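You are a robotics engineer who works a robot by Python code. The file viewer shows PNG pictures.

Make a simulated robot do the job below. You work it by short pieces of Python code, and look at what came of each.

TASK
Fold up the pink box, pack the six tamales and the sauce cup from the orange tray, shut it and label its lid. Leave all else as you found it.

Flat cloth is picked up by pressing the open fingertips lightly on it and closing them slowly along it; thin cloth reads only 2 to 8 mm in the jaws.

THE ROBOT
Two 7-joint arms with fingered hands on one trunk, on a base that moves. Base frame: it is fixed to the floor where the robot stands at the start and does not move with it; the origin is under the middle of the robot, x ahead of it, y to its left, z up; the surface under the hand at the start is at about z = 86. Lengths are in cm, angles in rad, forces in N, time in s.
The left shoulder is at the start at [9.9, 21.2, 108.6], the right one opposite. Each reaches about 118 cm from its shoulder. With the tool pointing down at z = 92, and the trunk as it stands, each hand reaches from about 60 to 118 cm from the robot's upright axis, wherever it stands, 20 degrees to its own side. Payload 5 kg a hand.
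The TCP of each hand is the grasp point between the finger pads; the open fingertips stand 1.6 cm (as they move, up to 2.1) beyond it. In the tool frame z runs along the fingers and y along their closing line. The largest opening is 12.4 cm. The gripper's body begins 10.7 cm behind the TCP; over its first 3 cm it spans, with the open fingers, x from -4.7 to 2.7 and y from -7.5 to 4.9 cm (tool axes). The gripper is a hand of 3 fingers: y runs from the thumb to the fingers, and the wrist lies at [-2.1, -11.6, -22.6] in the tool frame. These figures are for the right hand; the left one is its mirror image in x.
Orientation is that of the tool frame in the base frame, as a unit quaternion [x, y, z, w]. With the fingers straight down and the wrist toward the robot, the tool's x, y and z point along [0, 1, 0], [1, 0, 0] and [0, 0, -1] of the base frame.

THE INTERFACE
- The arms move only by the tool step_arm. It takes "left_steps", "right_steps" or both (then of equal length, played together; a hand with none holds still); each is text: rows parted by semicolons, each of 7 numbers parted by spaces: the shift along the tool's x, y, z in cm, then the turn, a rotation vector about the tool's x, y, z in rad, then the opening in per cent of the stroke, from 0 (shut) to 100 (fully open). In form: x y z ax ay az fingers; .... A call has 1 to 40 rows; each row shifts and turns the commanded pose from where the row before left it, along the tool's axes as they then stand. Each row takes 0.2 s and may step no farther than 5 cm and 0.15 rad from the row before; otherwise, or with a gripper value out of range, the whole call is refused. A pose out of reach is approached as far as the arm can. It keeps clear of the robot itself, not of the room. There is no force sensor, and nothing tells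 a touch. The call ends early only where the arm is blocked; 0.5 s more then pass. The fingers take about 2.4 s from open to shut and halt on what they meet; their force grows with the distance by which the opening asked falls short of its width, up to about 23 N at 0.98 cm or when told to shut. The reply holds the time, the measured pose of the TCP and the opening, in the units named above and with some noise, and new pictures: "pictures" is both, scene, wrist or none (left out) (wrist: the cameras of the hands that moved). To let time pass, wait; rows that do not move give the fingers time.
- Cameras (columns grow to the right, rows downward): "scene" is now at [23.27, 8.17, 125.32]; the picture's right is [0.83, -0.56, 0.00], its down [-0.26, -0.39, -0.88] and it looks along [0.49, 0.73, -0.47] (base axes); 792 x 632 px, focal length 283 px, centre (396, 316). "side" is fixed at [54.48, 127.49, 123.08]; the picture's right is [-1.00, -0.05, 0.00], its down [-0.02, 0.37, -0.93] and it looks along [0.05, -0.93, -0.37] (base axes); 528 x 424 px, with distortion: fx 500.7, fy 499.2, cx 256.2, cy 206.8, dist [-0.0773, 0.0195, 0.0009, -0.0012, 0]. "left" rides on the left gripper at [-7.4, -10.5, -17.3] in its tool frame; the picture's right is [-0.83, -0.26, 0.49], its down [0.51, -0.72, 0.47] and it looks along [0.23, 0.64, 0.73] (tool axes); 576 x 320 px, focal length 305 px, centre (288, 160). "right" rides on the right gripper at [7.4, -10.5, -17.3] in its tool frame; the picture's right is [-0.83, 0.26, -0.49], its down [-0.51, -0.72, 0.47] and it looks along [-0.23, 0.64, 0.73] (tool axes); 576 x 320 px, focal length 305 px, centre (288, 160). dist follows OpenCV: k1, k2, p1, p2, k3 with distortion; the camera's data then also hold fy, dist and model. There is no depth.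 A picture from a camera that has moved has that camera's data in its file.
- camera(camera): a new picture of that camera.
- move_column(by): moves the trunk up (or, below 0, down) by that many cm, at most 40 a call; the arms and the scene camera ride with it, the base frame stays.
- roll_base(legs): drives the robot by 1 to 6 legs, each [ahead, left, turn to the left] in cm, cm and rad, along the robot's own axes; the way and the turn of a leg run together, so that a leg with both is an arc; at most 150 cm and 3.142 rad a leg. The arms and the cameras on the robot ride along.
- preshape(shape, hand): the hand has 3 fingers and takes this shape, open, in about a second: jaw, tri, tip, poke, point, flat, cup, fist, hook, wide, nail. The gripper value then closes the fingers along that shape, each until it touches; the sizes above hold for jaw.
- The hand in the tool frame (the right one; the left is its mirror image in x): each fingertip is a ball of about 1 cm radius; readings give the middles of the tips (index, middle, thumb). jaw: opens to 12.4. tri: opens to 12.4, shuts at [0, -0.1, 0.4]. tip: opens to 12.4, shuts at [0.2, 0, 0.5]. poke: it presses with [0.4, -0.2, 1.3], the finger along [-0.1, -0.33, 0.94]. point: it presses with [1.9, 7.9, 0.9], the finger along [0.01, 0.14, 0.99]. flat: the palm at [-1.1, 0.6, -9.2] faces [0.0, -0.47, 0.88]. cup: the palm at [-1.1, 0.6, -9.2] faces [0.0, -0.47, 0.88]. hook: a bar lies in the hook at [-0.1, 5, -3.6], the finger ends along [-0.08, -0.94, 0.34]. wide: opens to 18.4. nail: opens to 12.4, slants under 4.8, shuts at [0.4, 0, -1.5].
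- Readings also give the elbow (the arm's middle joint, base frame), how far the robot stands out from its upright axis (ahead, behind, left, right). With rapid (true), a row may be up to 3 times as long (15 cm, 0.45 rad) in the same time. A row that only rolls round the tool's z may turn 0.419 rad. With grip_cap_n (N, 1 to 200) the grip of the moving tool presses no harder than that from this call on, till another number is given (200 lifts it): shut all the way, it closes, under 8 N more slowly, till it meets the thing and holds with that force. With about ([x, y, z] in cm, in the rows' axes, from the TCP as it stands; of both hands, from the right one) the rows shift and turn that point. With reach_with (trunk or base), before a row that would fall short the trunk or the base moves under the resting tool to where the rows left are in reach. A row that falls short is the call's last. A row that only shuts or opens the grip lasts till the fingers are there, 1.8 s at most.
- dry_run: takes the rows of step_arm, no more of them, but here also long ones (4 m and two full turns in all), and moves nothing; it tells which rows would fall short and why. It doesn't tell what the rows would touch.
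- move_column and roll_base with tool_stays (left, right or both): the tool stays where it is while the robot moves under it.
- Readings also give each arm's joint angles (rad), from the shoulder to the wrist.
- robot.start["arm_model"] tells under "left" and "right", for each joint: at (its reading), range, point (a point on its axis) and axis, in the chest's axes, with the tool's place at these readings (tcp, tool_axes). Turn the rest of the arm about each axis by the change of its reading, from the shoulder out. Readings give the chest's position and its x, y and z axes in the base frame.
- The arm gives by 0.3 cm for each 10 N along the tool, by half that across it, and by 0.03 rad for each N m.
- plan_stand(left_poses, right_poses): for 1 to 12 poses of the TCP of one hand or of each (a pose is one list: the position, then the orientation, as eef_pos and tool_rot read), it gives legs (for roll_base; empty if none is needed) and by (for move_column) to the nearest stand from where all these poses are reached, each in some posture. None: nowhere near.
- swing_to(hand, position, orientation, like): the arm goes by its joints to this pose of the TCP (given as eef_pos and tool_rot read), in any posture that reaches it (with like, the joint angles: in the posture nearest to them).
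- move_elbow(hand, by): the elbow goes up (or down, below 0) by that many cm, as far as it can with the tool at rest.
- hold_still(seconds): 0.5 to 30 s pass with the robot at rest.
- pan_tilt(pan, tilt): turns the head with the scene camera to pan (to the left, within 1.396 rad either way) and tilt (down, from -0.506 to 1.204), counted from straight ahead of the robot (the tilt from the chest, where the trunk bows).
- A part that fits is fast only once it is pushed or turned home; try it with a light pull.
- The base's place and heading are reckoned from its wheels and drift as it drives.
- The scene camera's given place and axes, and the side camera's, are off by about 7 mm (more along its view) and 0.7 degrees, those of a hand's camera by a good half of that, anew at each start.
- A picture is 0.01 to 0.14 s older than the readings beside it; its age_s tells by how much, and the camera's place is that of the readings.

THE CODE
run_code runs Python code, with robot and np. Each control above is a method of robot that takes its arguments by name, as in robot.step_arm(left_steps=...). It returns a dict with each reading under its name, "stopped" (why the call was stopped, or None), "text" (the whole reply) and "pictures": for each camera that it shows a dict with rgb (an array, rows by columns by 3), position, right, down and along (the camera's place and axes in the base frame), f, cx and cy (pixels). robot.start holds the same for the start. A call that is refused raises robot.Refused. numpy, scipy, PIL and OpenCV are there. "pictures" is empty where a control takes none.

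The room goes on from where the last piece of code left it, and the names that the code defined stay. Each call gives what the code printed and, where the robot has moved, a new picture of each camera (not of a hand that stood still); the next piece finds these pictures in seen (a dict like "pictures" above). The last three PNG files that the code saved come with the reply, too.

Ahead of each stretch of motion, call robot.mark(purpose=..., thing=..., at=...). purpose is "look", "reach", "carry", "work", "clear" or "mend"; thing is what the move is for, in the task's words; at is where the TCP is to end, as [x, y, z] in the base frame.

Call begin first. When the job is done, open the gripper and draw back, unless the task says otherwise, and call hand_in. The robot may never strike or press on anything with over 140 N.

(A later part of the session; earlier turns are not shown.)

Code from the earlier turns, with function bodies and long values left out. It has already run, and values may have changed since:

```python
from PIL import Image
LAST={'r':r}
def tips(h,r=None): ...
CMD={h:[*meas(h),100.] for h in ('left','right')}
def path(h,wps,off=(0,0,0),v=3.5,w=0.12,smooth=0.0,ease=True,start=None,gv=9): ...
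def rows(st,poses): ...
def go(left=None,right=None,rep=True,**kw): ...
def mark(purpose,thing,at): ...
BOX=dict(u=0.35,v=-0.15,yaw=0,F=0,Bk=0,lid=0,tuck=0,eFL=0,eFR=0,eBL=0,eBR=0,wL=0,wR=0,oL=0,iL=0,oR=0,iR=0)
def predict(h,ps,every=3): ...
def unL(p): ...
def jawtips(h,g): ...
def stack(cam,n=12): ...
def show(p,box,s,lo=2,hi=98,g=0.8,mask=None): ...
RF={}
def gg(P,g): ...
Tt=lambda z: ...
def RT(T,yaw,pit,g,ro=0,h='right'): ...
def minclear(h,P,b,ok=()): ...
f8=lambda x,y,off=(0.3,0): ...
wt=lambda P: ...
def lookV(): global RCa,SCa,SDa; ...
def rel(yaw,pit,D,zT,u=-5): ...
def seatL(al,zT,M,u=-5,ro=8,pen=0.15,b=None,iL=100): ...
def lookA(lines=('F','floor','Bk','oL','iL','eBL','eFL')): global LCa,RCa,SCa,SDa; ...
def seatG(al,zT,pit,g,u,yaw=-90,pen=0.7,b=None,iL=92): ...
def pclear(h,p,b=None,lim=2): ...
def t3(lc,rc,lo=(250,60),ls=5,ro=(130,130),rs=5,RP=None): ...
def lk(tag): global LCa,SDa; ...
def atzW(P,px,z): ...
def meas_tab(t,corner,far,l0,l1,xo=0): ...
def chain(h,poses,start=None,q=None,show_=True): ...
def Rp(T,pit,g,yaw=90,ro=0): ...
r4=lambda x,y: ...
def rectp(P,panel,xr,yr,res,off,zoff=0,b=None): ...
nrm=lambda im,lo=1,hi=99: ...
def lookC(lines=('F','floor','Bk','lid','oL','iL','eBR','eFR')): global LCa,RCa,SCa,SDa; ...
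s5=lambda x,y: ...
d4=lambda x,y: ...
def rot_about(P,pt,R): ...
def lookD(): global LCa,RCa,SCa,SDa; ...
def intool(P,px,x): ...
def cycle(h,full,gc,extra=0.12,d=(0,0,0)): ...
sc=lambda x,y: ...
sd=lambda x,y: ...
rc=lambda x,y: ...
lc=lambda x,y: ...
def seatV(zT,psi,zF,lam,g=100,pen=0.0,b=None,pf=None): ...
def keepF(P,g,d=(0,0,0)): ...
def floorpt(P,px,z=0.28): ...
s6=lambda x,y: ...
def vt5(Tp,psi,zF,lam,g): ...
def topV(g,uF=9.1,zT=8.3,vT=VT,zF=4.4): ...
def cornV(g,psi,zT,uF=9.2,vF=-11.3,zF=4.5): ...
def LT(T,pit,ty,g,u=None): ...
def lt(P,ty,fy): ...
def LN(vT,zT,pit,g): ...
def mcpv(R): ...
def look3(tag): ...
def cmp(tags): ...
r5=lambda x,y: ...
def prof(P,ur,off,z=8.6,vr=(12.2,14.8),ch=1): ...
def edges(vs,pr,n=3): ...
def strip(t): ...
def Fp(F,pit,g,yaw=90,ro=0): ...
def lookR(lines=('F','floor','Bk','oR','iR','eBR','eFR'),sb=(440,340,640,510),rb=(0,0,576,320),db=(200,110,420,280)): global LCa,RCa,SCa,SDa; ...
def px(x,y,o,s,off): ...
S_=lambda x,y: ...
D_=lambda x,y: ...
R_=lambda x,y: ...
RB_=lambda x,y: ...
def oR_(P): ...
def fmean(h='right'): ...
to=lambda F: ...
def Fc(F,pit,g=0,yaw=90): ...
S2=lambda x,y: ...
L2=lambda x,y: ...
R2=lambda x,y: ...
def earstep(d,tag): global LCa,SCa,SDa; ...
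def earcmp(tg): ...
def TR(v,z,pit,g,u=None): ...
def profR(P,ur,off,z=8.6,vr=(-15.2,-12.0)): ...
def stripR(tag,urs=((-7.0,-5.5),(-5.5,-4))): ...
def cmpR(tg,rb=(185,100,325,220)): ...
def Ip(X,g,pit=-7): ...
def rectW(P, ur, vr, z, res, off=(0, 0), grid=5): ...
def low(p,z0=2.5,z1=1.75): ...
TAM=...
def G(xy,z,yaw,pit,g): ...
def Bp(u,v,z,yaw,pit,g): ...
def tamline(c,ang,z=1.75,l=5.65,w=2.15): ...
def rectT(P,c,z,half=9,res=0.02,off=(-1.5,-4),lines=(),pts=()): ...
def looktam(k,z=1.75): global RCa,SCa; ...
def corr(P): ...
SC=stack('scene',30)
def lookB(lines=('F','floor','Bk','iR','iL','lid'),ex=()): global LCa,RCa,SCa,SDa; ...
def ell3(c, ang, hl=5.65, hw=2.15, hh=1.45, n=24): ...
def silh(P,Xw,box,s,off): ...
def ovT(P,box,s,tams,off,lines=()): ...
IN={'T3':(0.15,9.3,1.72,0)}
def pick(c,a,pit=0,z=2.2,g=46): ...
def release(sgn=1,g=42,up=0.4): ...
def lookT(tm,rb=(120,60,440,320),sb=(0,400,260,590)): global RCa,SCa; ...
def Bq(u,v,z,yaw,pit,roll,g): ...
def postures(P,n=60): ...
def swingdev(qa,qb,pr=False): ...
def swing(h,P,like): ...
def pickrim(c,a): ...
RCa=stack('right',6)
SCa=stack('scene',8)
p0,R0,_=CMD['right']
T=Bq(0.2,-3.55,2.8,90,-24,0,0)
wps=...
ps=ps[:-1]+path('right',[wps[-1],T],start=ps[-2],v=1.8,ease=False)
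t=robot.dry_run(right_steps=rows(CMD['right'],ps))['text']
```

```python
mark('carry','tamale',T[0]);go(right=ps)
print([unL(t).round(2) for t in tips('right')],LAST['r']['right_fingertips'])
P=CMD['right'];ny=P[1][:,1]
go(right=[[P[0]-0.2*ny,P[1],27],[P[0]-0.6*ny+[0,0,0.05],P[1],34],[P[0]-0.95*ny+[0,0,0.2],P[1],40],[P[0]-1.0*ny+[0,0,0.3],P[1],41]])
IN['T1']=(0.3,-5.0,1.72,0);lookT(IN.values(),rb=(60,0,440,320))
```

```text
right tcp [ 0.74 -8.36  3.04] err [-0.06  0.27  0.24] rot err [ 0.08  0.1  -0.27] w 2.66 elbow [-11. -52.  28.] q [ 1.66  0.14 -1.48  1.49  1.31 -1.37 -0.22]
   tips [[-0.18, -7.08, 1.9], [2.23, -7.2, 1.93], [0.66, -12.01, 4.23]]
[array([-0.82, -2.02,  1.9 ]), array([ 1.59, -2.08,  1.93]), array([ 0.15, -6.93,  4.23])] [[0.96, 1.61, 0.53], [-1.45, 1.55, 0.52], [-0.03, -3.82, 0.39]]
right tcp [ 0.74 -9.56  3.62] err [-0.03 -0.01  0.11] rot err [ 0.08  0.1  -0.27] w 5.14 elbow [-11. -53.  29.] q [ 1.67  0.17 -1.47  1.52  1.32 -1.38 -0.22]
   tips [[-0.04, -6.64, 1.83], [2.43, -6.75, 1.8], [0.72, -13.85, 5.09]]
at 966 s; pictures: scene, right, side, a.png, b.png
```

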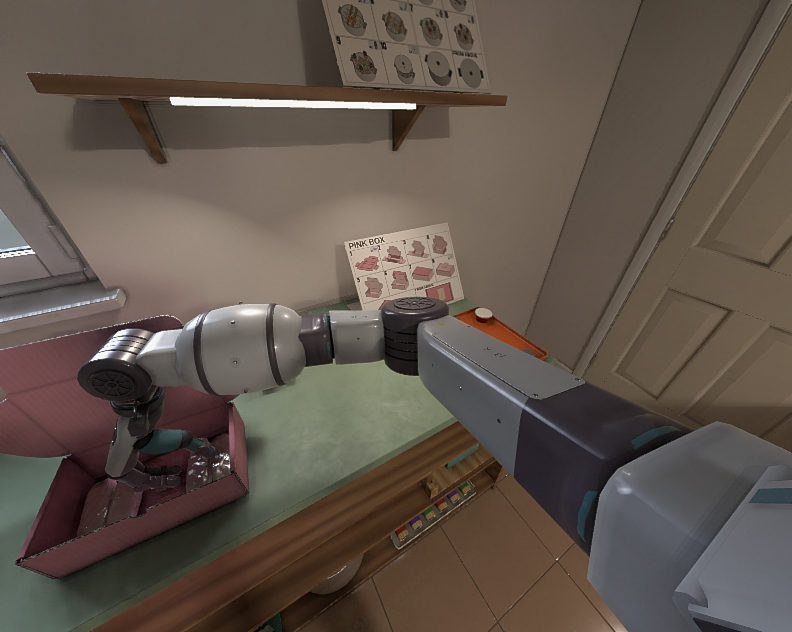

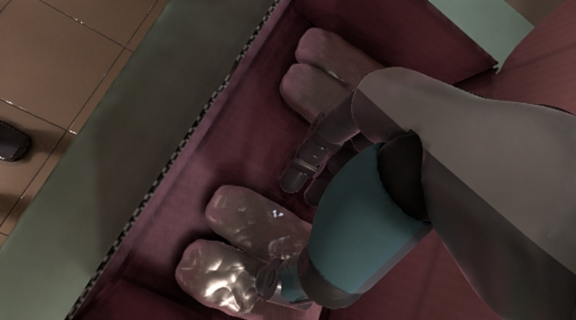

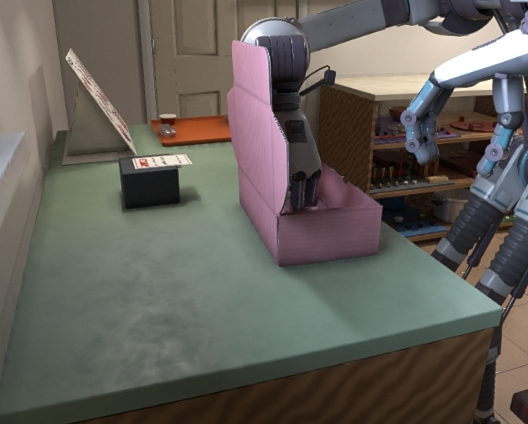

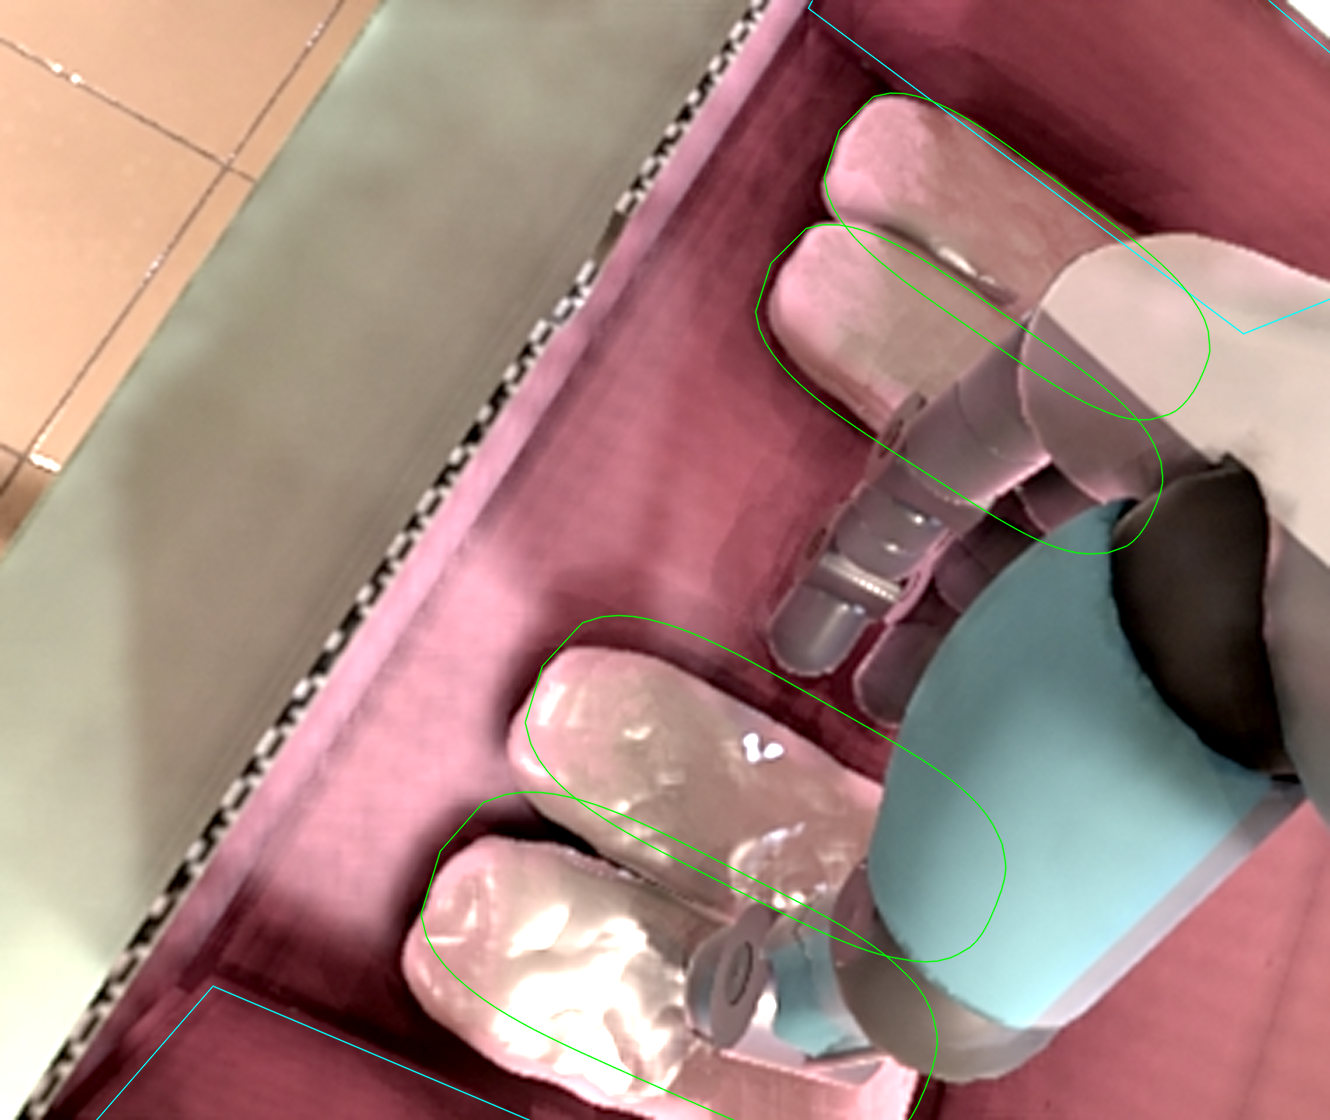

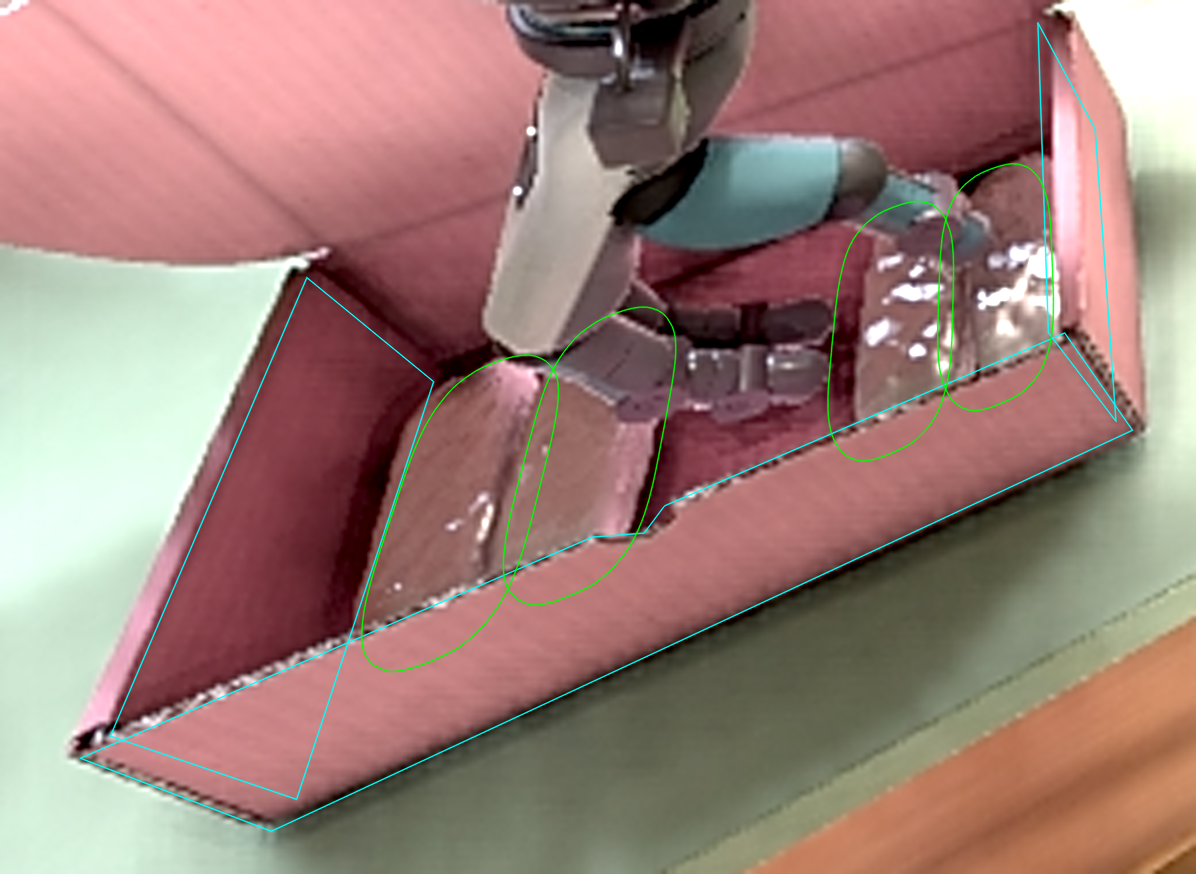

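```python
IN['T1']=(0.3,-5.7,1.72,0);IN['T5']=(0.4,-9.75,1.72,0)
for v,z,pt in [(7.2,5,0),(7.2,5.1,10),(7.1,5.3,15),(7.0,5.5,20),(-7.6,5,0),(-7.5,5.1,-10),(-7.4,5.3,-15),(-7.3,5.5,-20)]:
    P=Bp(0.2,v,z,90,pt,37);print(v,z,pt,minclear('right',P,BOX),(P[0][2]+jawtips('right',37)@P[1].T[:,2]).round(2))
c,a=TAM[2]
HV=G(c+[0.3,-0.15],8,a+90,-8,43)
wps=[Bq(0.1,-3.9,8,90,-24,0,41),Bq(-0.2,-4.5,12.8,90,-22,0,41),Bq(-0.8,-16,15,85,-18,0,42),G((-3,-52),15.5,48,-10,43),G((-7,-85),12.5,a+93,-8,43),HV]
ps=path('right',wps,v=4.5,w=0.13,smooth=1.0)
print(len(ps),[minclear('right',P,BOX) for P in ps[:10]]);predict('right',ps,6)
t=robot.dry_run(right_steps=rows(CMD['right'],ps))['text'];print(t)
if 'every row' in t:
    mark('reach','tamale',G(c,2.6,0,0,0)[0]);go(right=ps);looktam(2)
```

```text
7.2 5 0 (-1.15, 'f0-sL') [4.5 4.5 4.6]
7.2 5.1 10 (-0.61, 'f0-iL') [5.18 5.18 4.12]
7.1 5.3 15 (0.05, 'f0-iL') [5.66 5.66 4.04]
7.0 5.5 20 (0.68, 'f0-iL') [6.15 6.15 3.97]
-7.6 5 0 (-0.67, 'th1-iR') [4.5 4.5 4.6]
-7.5 5.1 -10 (0.17, 'th1-iR') [4.04 4.04 5.29]
-7.4 5.3 -15 (0.57, 'th1-iR') [3.97 3.97 5.79]
-7.3 5.5 -20 (0.92, 'th1-iR') [3.91 3.91 6.28]
24 [(1.76, 'f0-floor'), (2.4, 'wrist-tuck'), (2.89, 'wrist-tuck'), (3.32, 'wrist-tuck'), (3.71, 'wrist-tuck'), (3.57, 'f0-sR'), (4, None), (4, None), (4, None), (4, None)]
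0 [ 0.7 -9.5  4.9] [ 1.68  0.16 -1.46  1.52  1.33 -1.39 -0.22] e 0.00 m 0.57 bulb,elb,wr [ -1. -25.  30.] [-11. -53.  29.] [  3. -11.  30.]
6 [ -0.9 -25.9  15. ] [ 1.7   0.56 -1.3   1.89  1.42 -1.4  -0.09] e 0.00 m 0.61 bulb,elb,wr [ -4. -44.  37.] [-16. -71.  33.] [  0. -31.  40.]
12 [ -3.  -51.5  15.3] [ 1.58  1.16 -1.19  2.11  1.42 -1.2   0.07] e 0.00 m 0.40 bulb,elb,wr [-15. -69.  38.] [-36. -91.  36.] [ -6. -58.  40.]
18 [ -6.  -76.9  13.2] [ 1.49  1.59 -1.21  2.02  1.43 -0.96  0.18] e 0.00 m 0.49 bulb,elb,wr [-26. -87.  39.] [-55. -96.  43.] [-13. -81.  37.]
23 [ -7.8 -92.9   8. ] [ 1.43  1.68 -1.31  1.79  1.53 -0.78  0.07] e 0.00 m 0.73 bulb,elb,wr [-29. -97.  36.] [-59. -96.  44.] [-16. -96.  32.]
every row is in reach
right fingertips at the last pose, as now bent (base frame): [[74.7, -40.4, 93.0], [75.6, -42.8, 93.0], [67.8, -44.3, 94.2]]
right tcp [ -8.01 -92.95   8.04] err [-0.21  0.    0.04] rot err [0.02 0.17 0.24] w 5.13 elbow [-59. -96.  45.] q [ 1.36  1.7  -1.24  1.79  1.55 -0.78  0.07]
   tips [[-4.58, -91.78, 7.03], [-4.45, -94.39, 7.02], [-11.77, -93.16, 8.14]]
[[0.97, 3.6, 0.5], [-1.64, 3.58, 0.52], [0.0, -3.74, 0.44]] 5.13 971.3
at 971 s; pictures: scene, right, side, a.png, b.png
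```

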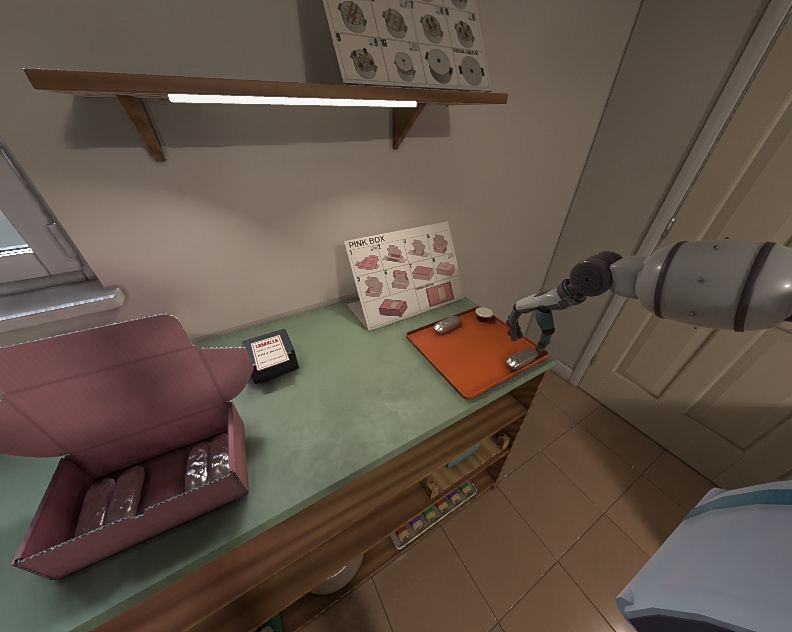

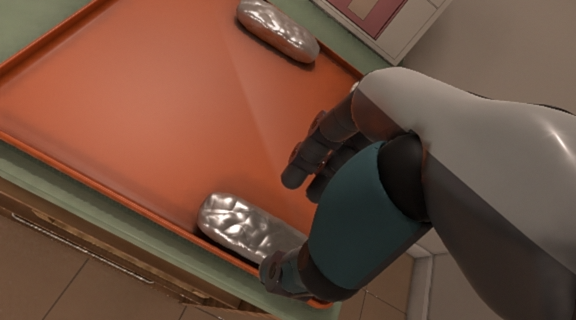

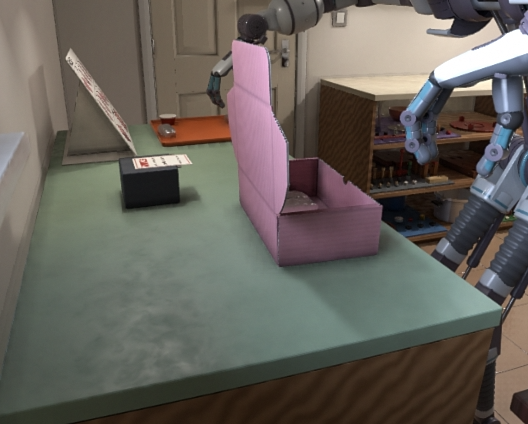

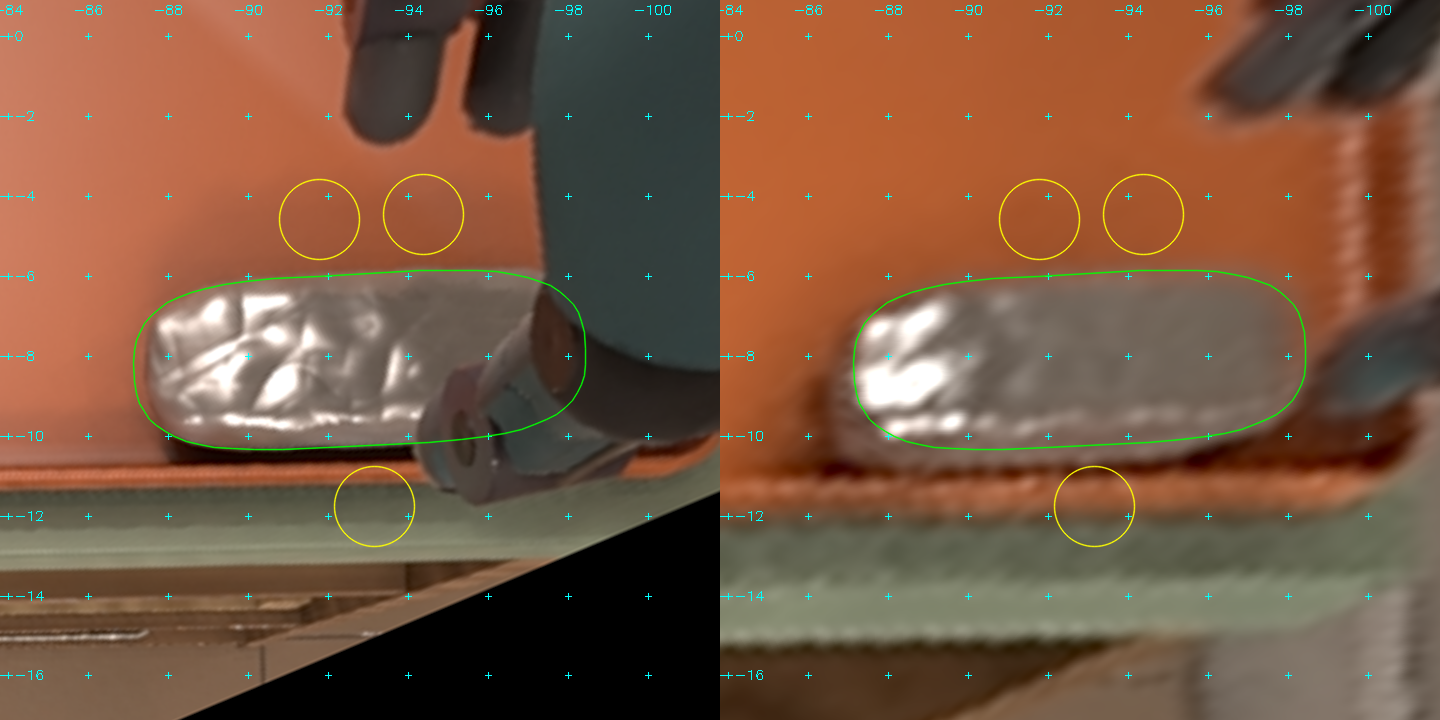

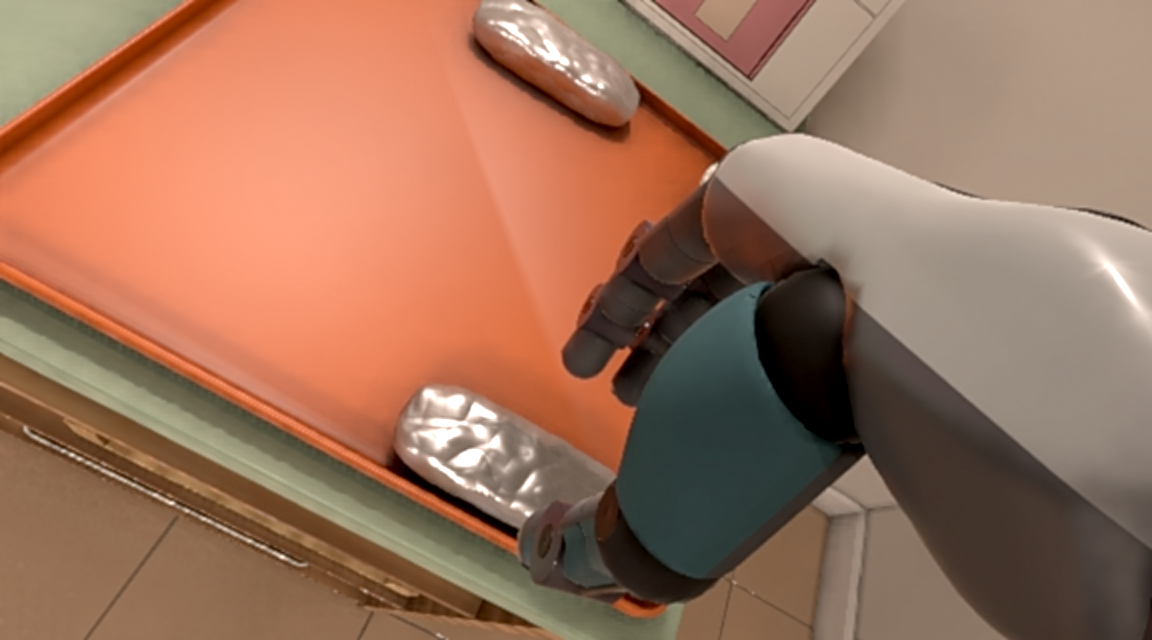

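```python
RF['hT2']=RCa
P=corr(G((-7.8,-92.75),2.68,3,-9,43))
go(right=path('right',[[P[0]+[0,0,2.5],P[1],43],P],v=2.0),rep=False)
go(right=[gg(P,0)]);print(LAST['r']['right_fingertips'])
ft=np.array(LAST['r']['right_fingertips']);gap=ft[:2,1].mean()-ft[2,1]-2;print('gap',gap)
RCa=stack('right',6);SCa=stack('scene',8);Image.fromarray(np.hstack([show(RCa,(140,130,380,320),4,hi=99.5),show(SCa,(470,295,570,390),8,hi=99.5)])).save('b.png')
```

```text
right tcp [ -7.67 -92.78   2.64] err [-0.07 -0.03  0.  ] rot err [-0.07 -0.07  0.18] w 3.3 elbow [-57. -96.  43.] q [ 1.3   1.64 -1.28  1.76  1.5  -0.7   0.09]
   tips [[-5.4, -91.93, 1.78], [-5.09, -94.21, 1.75], [-10.55, -92.97, 2.73]]
[[0.72, 2.41, 0.49], [-1.57, 2.6, 0.49], [-0.03, -2.87, 0.36]]
gap 3.375
at 974 s; pictures: scene, right, side, b.png
```

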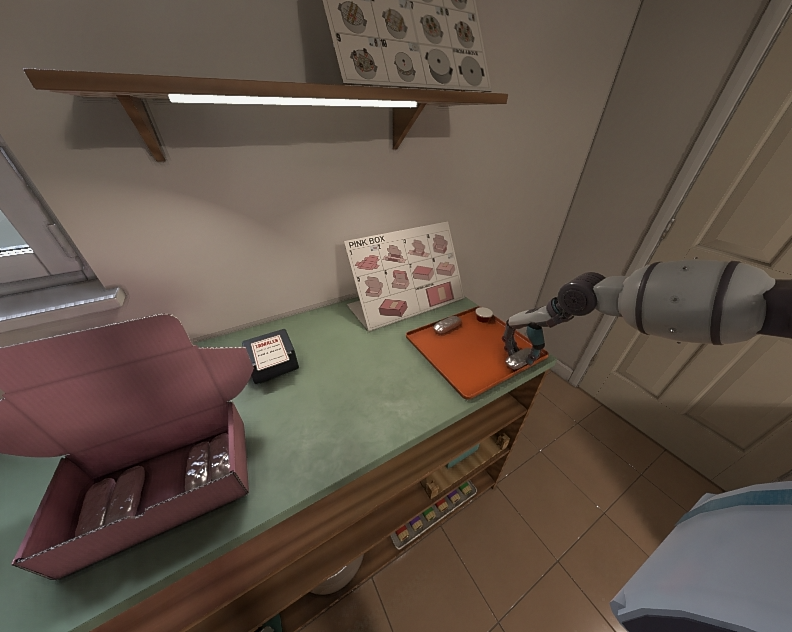

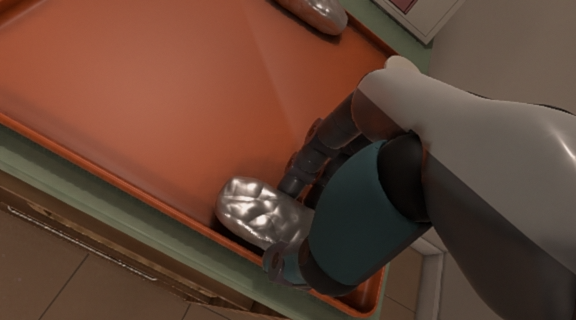

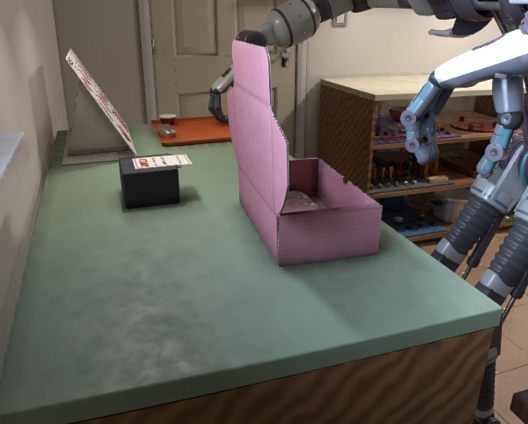

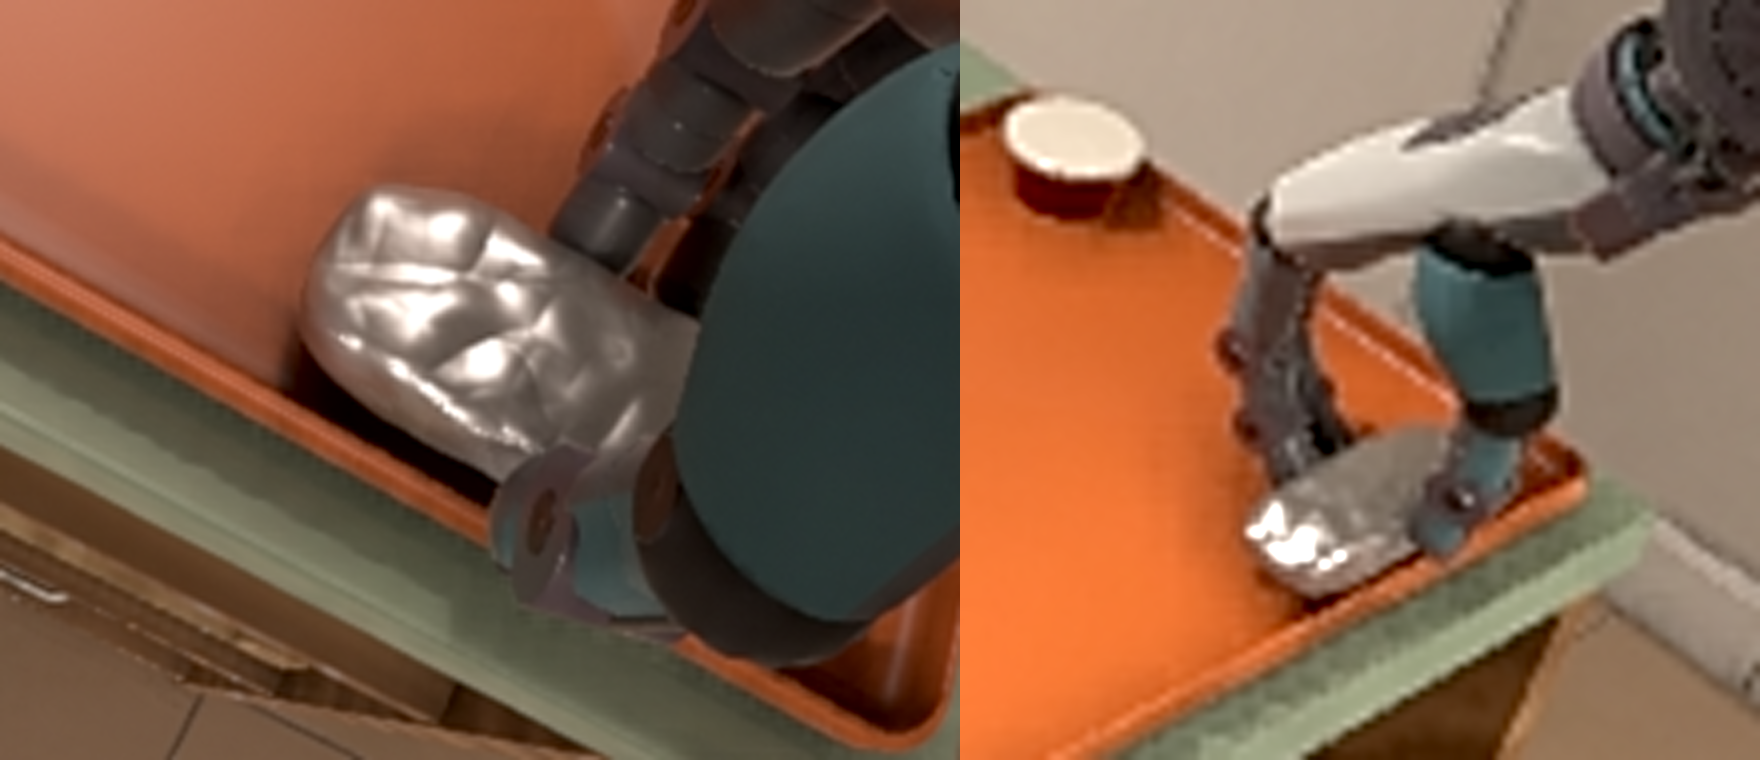

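```python
del TAM[2]
p0,R0,_=CMD['right']
T=Bq(0.1,-7.3,5.3,90,-15,0,0)
wps=[[p0+[0.5,0.3,4],R0,0],G((-4,-83),12,10,-8,0),G((-1,-52),15,52,-11,0),Bq(-0.3,-18,14.5,87,-14,0,0),Bq(0.0,-7.0,12.3,90,-15,0,0),Bq(0.1,-6.7,8.5,90,-15,0,0)]
ps=path('right',wps,v=4.0,w=0.115,smooth=1.0,ease=True)
ps=[[p0+[0,0,0.4],R0,0]]+ps[:-1]+path('right',[wps[-1],T],start=ps[-2],v=1.5,ease=False)
print(len(ps),[minclear('right',[P[0],P[1],30],BOX) for P in ps[-10:]])
t=robot.dry_run(right_steps=rows(CMD['right'],ps))['text'];print(t)
def gapR():
    ft=np.array(LAST['r']['right_fingertips']);return ft[:2,1].mean()-ft[2,1]-2
if 'every row' in t:
    mark('carry','tamale',T[0]);go(right=ps)
    print([unL(t).round(2) for t in tips('right')],gapR())
    if gapR()>2.8: release(g=39,up=0.3)
    IN['T2']=(0.3,-7.7,4.25,0);lookT(IN.values(),rb=(60,0,440,320))
```

```text
28 [(4, None), (4, None), (4, None), (3.03, 'f1-sR'), (3.22, 'wrist-tuck'), (2.31, 'th2-sR'), (1.93, 'th2-iR'), (2.02, 'th2-iR'), (1.36, 'th1-iR'), (0.95, 'th1-iR')]
every row is in reach
right fingertips at the last pose, as now bent (base frame): [[52.5, 38.3, 90.2], [54.7, 39.2, 90.2], [54.8, 33.7, 91.7]]
right tcp [  0.81 -12.49   5.1 ] err [ 0.21 -0.11 -0.2 ] rot err [ 0.43 -0.21  0.13] w 3.18 elbow [-13. -60.  27.] q [ 1.63  0.3  -1.41  1.64  1.35 -1.27 -0.26]
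   tips [[-0.05, -10.3, 3.99], [2.47, -10.07, 4.13], [0.77, -15.35, 5.47]]
[array([-0.6 , -5.24,  3.99]), array([ 1.91, -4.95,  4.13]), array([  0.35, -10.27,   5.47])] 3.365
right tcp [  0.66 -12.41   5.52] err [ 0.06 -0.03 -0.08] rot err [-0.11 -0.01 -0.01] w 4.56 elbow [-13. -59.  28.] q [ 1.64  0.3  -1.41  1.64  1.35 -1.28 -0.26]
   tips [[-0.16, -9.28, 4.17], [2.35, -9.27, 4.1], [0.58, -15.86, 6.01]]
at 982 s; pictures: scene, right, side, a.png, b.png
```

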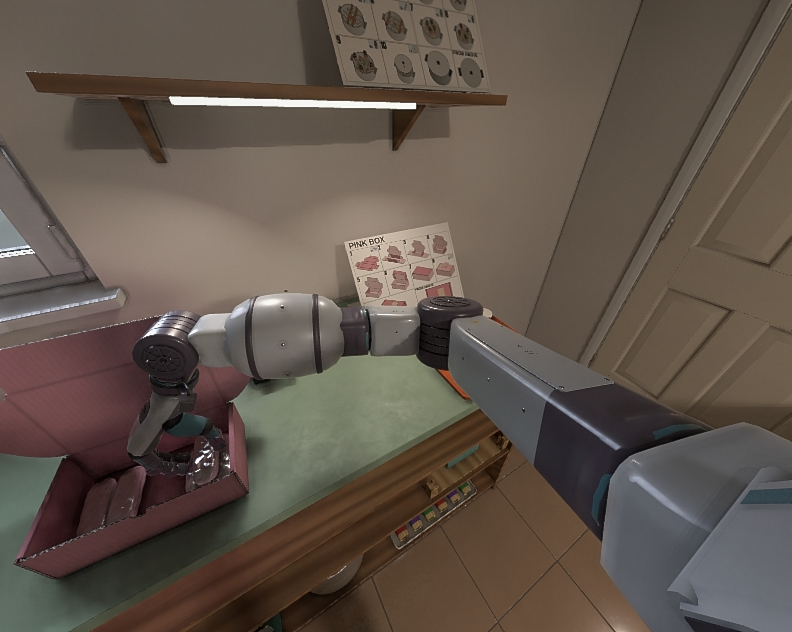

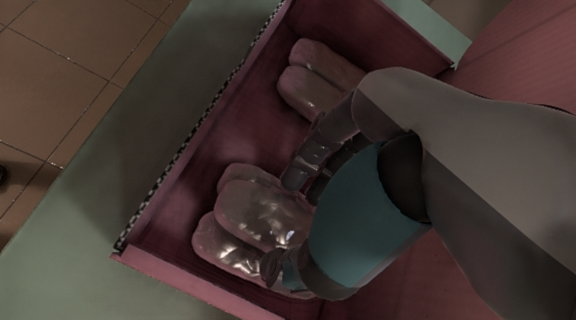

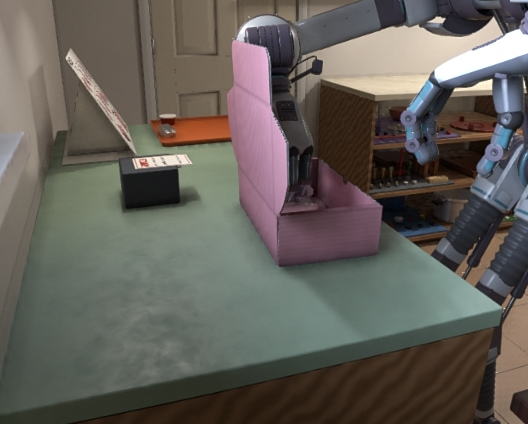

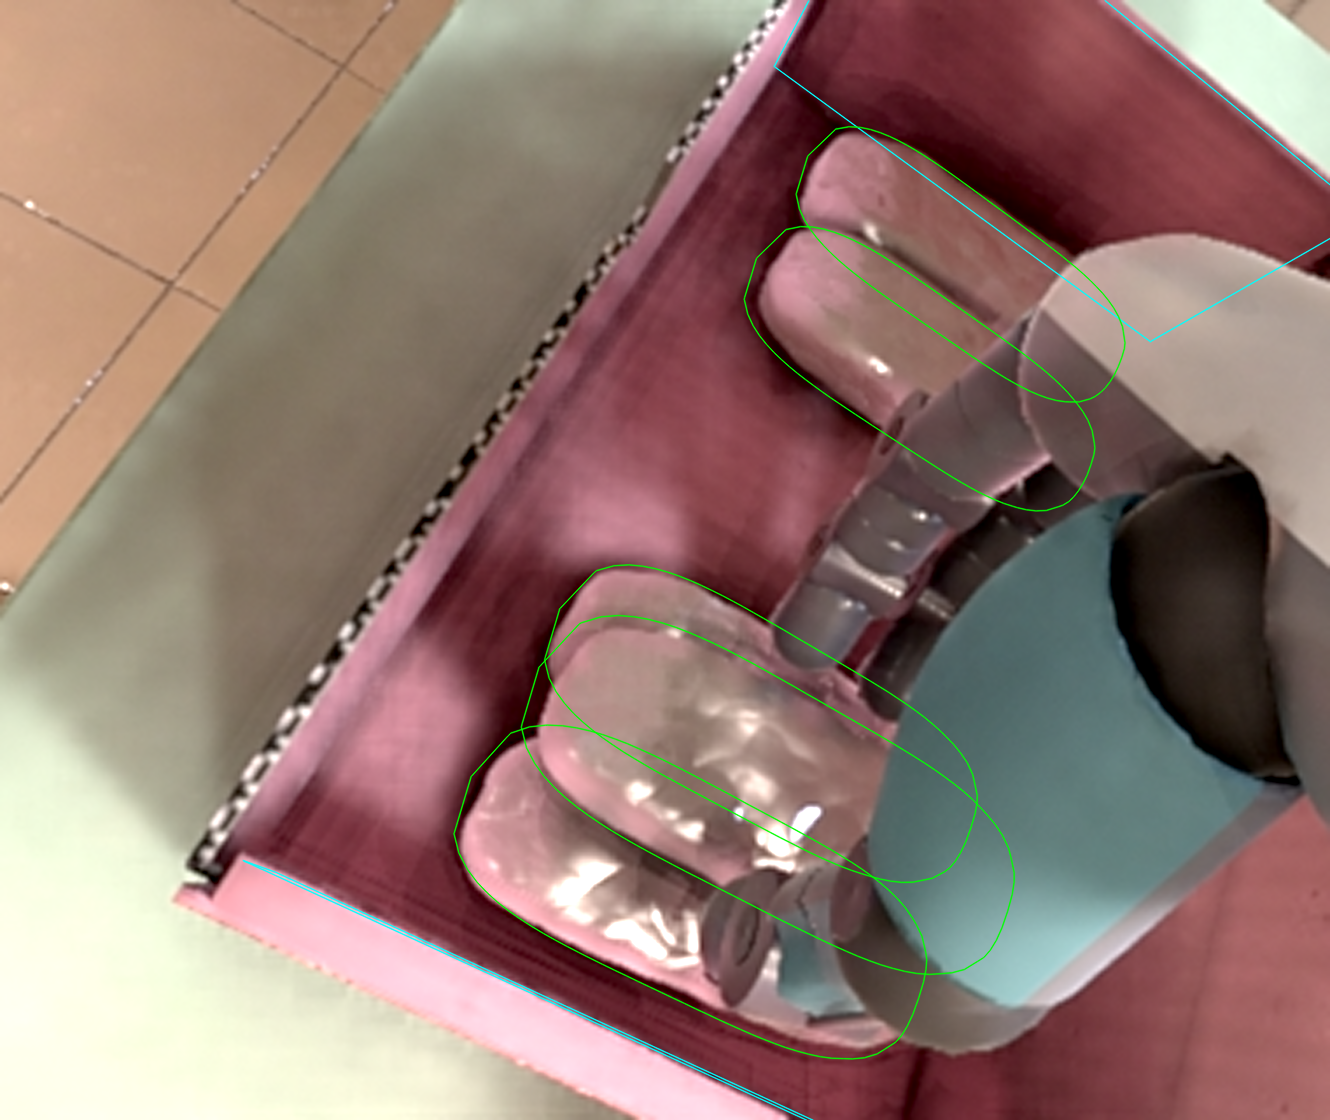

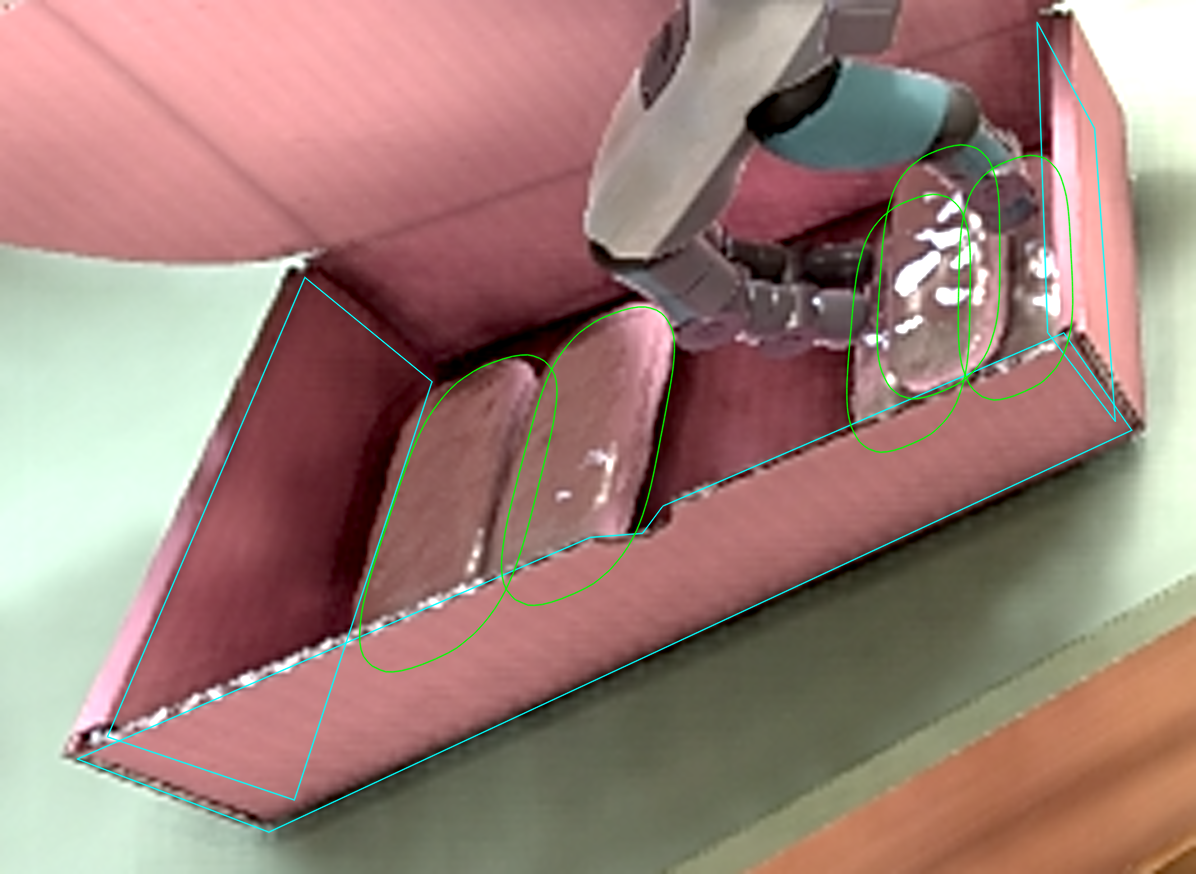

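```python
ln=[tamline(*TAM[j]) for j in TAM]
Image.fromarray(np.hstack([rectT(RF['hT2'],(15,-86),1.4,half=12,res=0.03,lines=ln),rectT(SC,(15,-90),1.4,half=12,res=0.03,off=(0.3,0),lines=ln)])).save('a.png')
SCa=stack('scene',4)
```

```text
at 982 s; pictures: a.png
```

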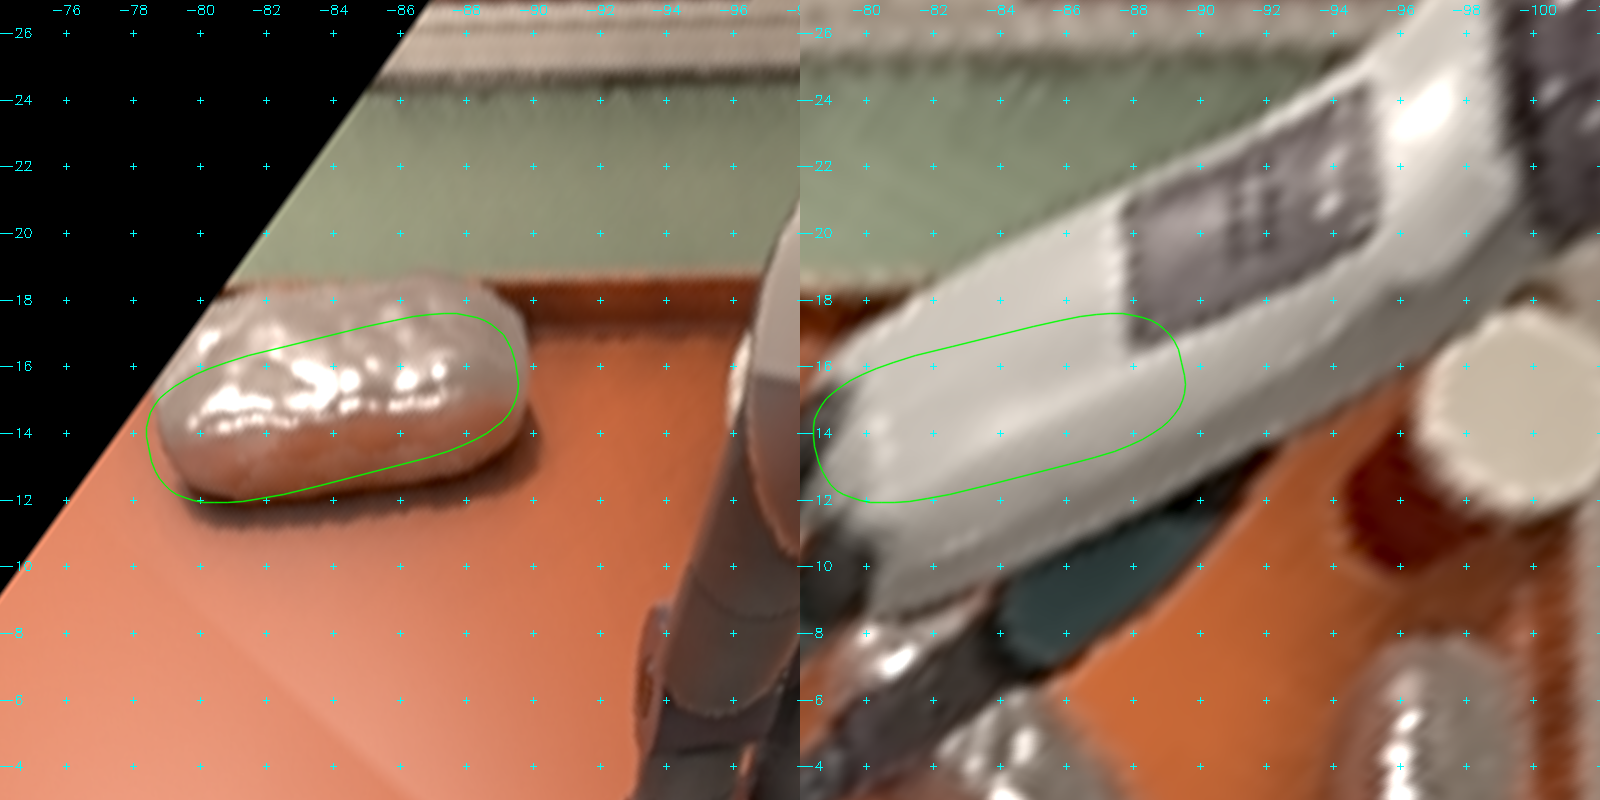

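```python
TAM[6]=(np.array([14.6,-84.2]),-82);c,a=TAM[6]
HV=G(c+[-0.3,0.25],7.5,a+90,9,43)
wps=[Bq(0.1,-6.5,8.5,90,-15,0,39),Bq(-0.3,-6.8,12.8,90,-14,0,40),Bq(-1.0,-19,15,86,-10,0,42),G((3,-50),15.5,50,0,43),G((12,-78),12.5,a+94,8,43),HV]
ps=path('right',wps,v=4.5,w=0.13,smooth=1.0)
print(len(ps),[minclear('right',P,BOX) for P in ps[:10]]);predict('right',ps,6)
t=robot.dry_run(right_steps=rows(CMD['right'],ps))['text'];print(t)
if 'every row' in t:
    mark('reach','tamale',G(c,2.6,0,0,0)[0]);go(right=ps);looktam(6)
```

```text
21 [(0.88, 'th2-iR'), (1.24, 'th2-iR'), (3.05, 'th2-sR'), (4, None), (3.74, 'f0-sR'), (4, None), (3.65, 'f1-wR'), (3.91, 'f1-wR'), (4, None), (4, None)]
0 [  0.5 -12.4   7. ] [ 1.65  0.3  -1.4   1.65  1.37 -1.3  -0.25] e 0.00 m 0.70 bulb,elb,wr [ -1. -31.  30.] [-12. -59.  28.] [  3. -18.  32.]
6 [  0.2 -30.7  15.1] [ 1.64  0.73 -1.23  1.95  1.45 -1.25 -0.17] e 0.00 m 0.56 bulb,elb,wr [ -6. -52.  36.] [-21. -78.  31.] [ -0. -39.  39.]
12 [  5.1 -56.4  14.8] [ 1.49  1.21 -1.12  1.97  1.42 -0.96 -0.01] e 0.00 m 0.55 bulb,elb,wr [-13. -75.  36.] [-39. -92.  35.] [ -3. -66.  37.]
18 [ 13.  -80.5  10. ] [ 1.39  1.33 -1.12  1.65  1.31 -0.68  0.17] e 0.00 m 0.87 bulb,elb,wr [-15. -89.  32.] [-44. -94.  36.] [ -1. -85.  31.]
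20 [ 14.3 -84.    7.5] [ 1.37  1.31 -1.13  1.55  1.34 -0.62  0.12] e 0.00 m 0.96 bulb,elb,wr [-14. -91.  30.] [-44. -94.  35.] [ -0. -88.  28.]
every row is in reach
right fingertips at the last pose, as now bent (base frame): [[92.6, -24.5, 93.5], [93.7, -26.7, 93.5], [86.9, -28.4, 92.5]]
right tcp [ 14.25 -84.02   7.24] err [-0.05 -0.07 -0.26] rot err [ 0.17 -0.02  0.1 ] w 5.09 elbow [-44. -94.  35.] q [ 1.34  1.31 -1.1   1.55  1.33 -0.62  0.12]
   tips [[17.73, -82.56, 7.3], [18.14, -85.04, 7.33], [10.72, -84.55, 6.24]]
[[0.95, 3.61, 0.52], [-1.56, 3.67, 0.49], [-0.03, -3.69, 0.42]] 5.09 986.4
at 986 s; pictures: scene, right, side, a.png, b.png
```

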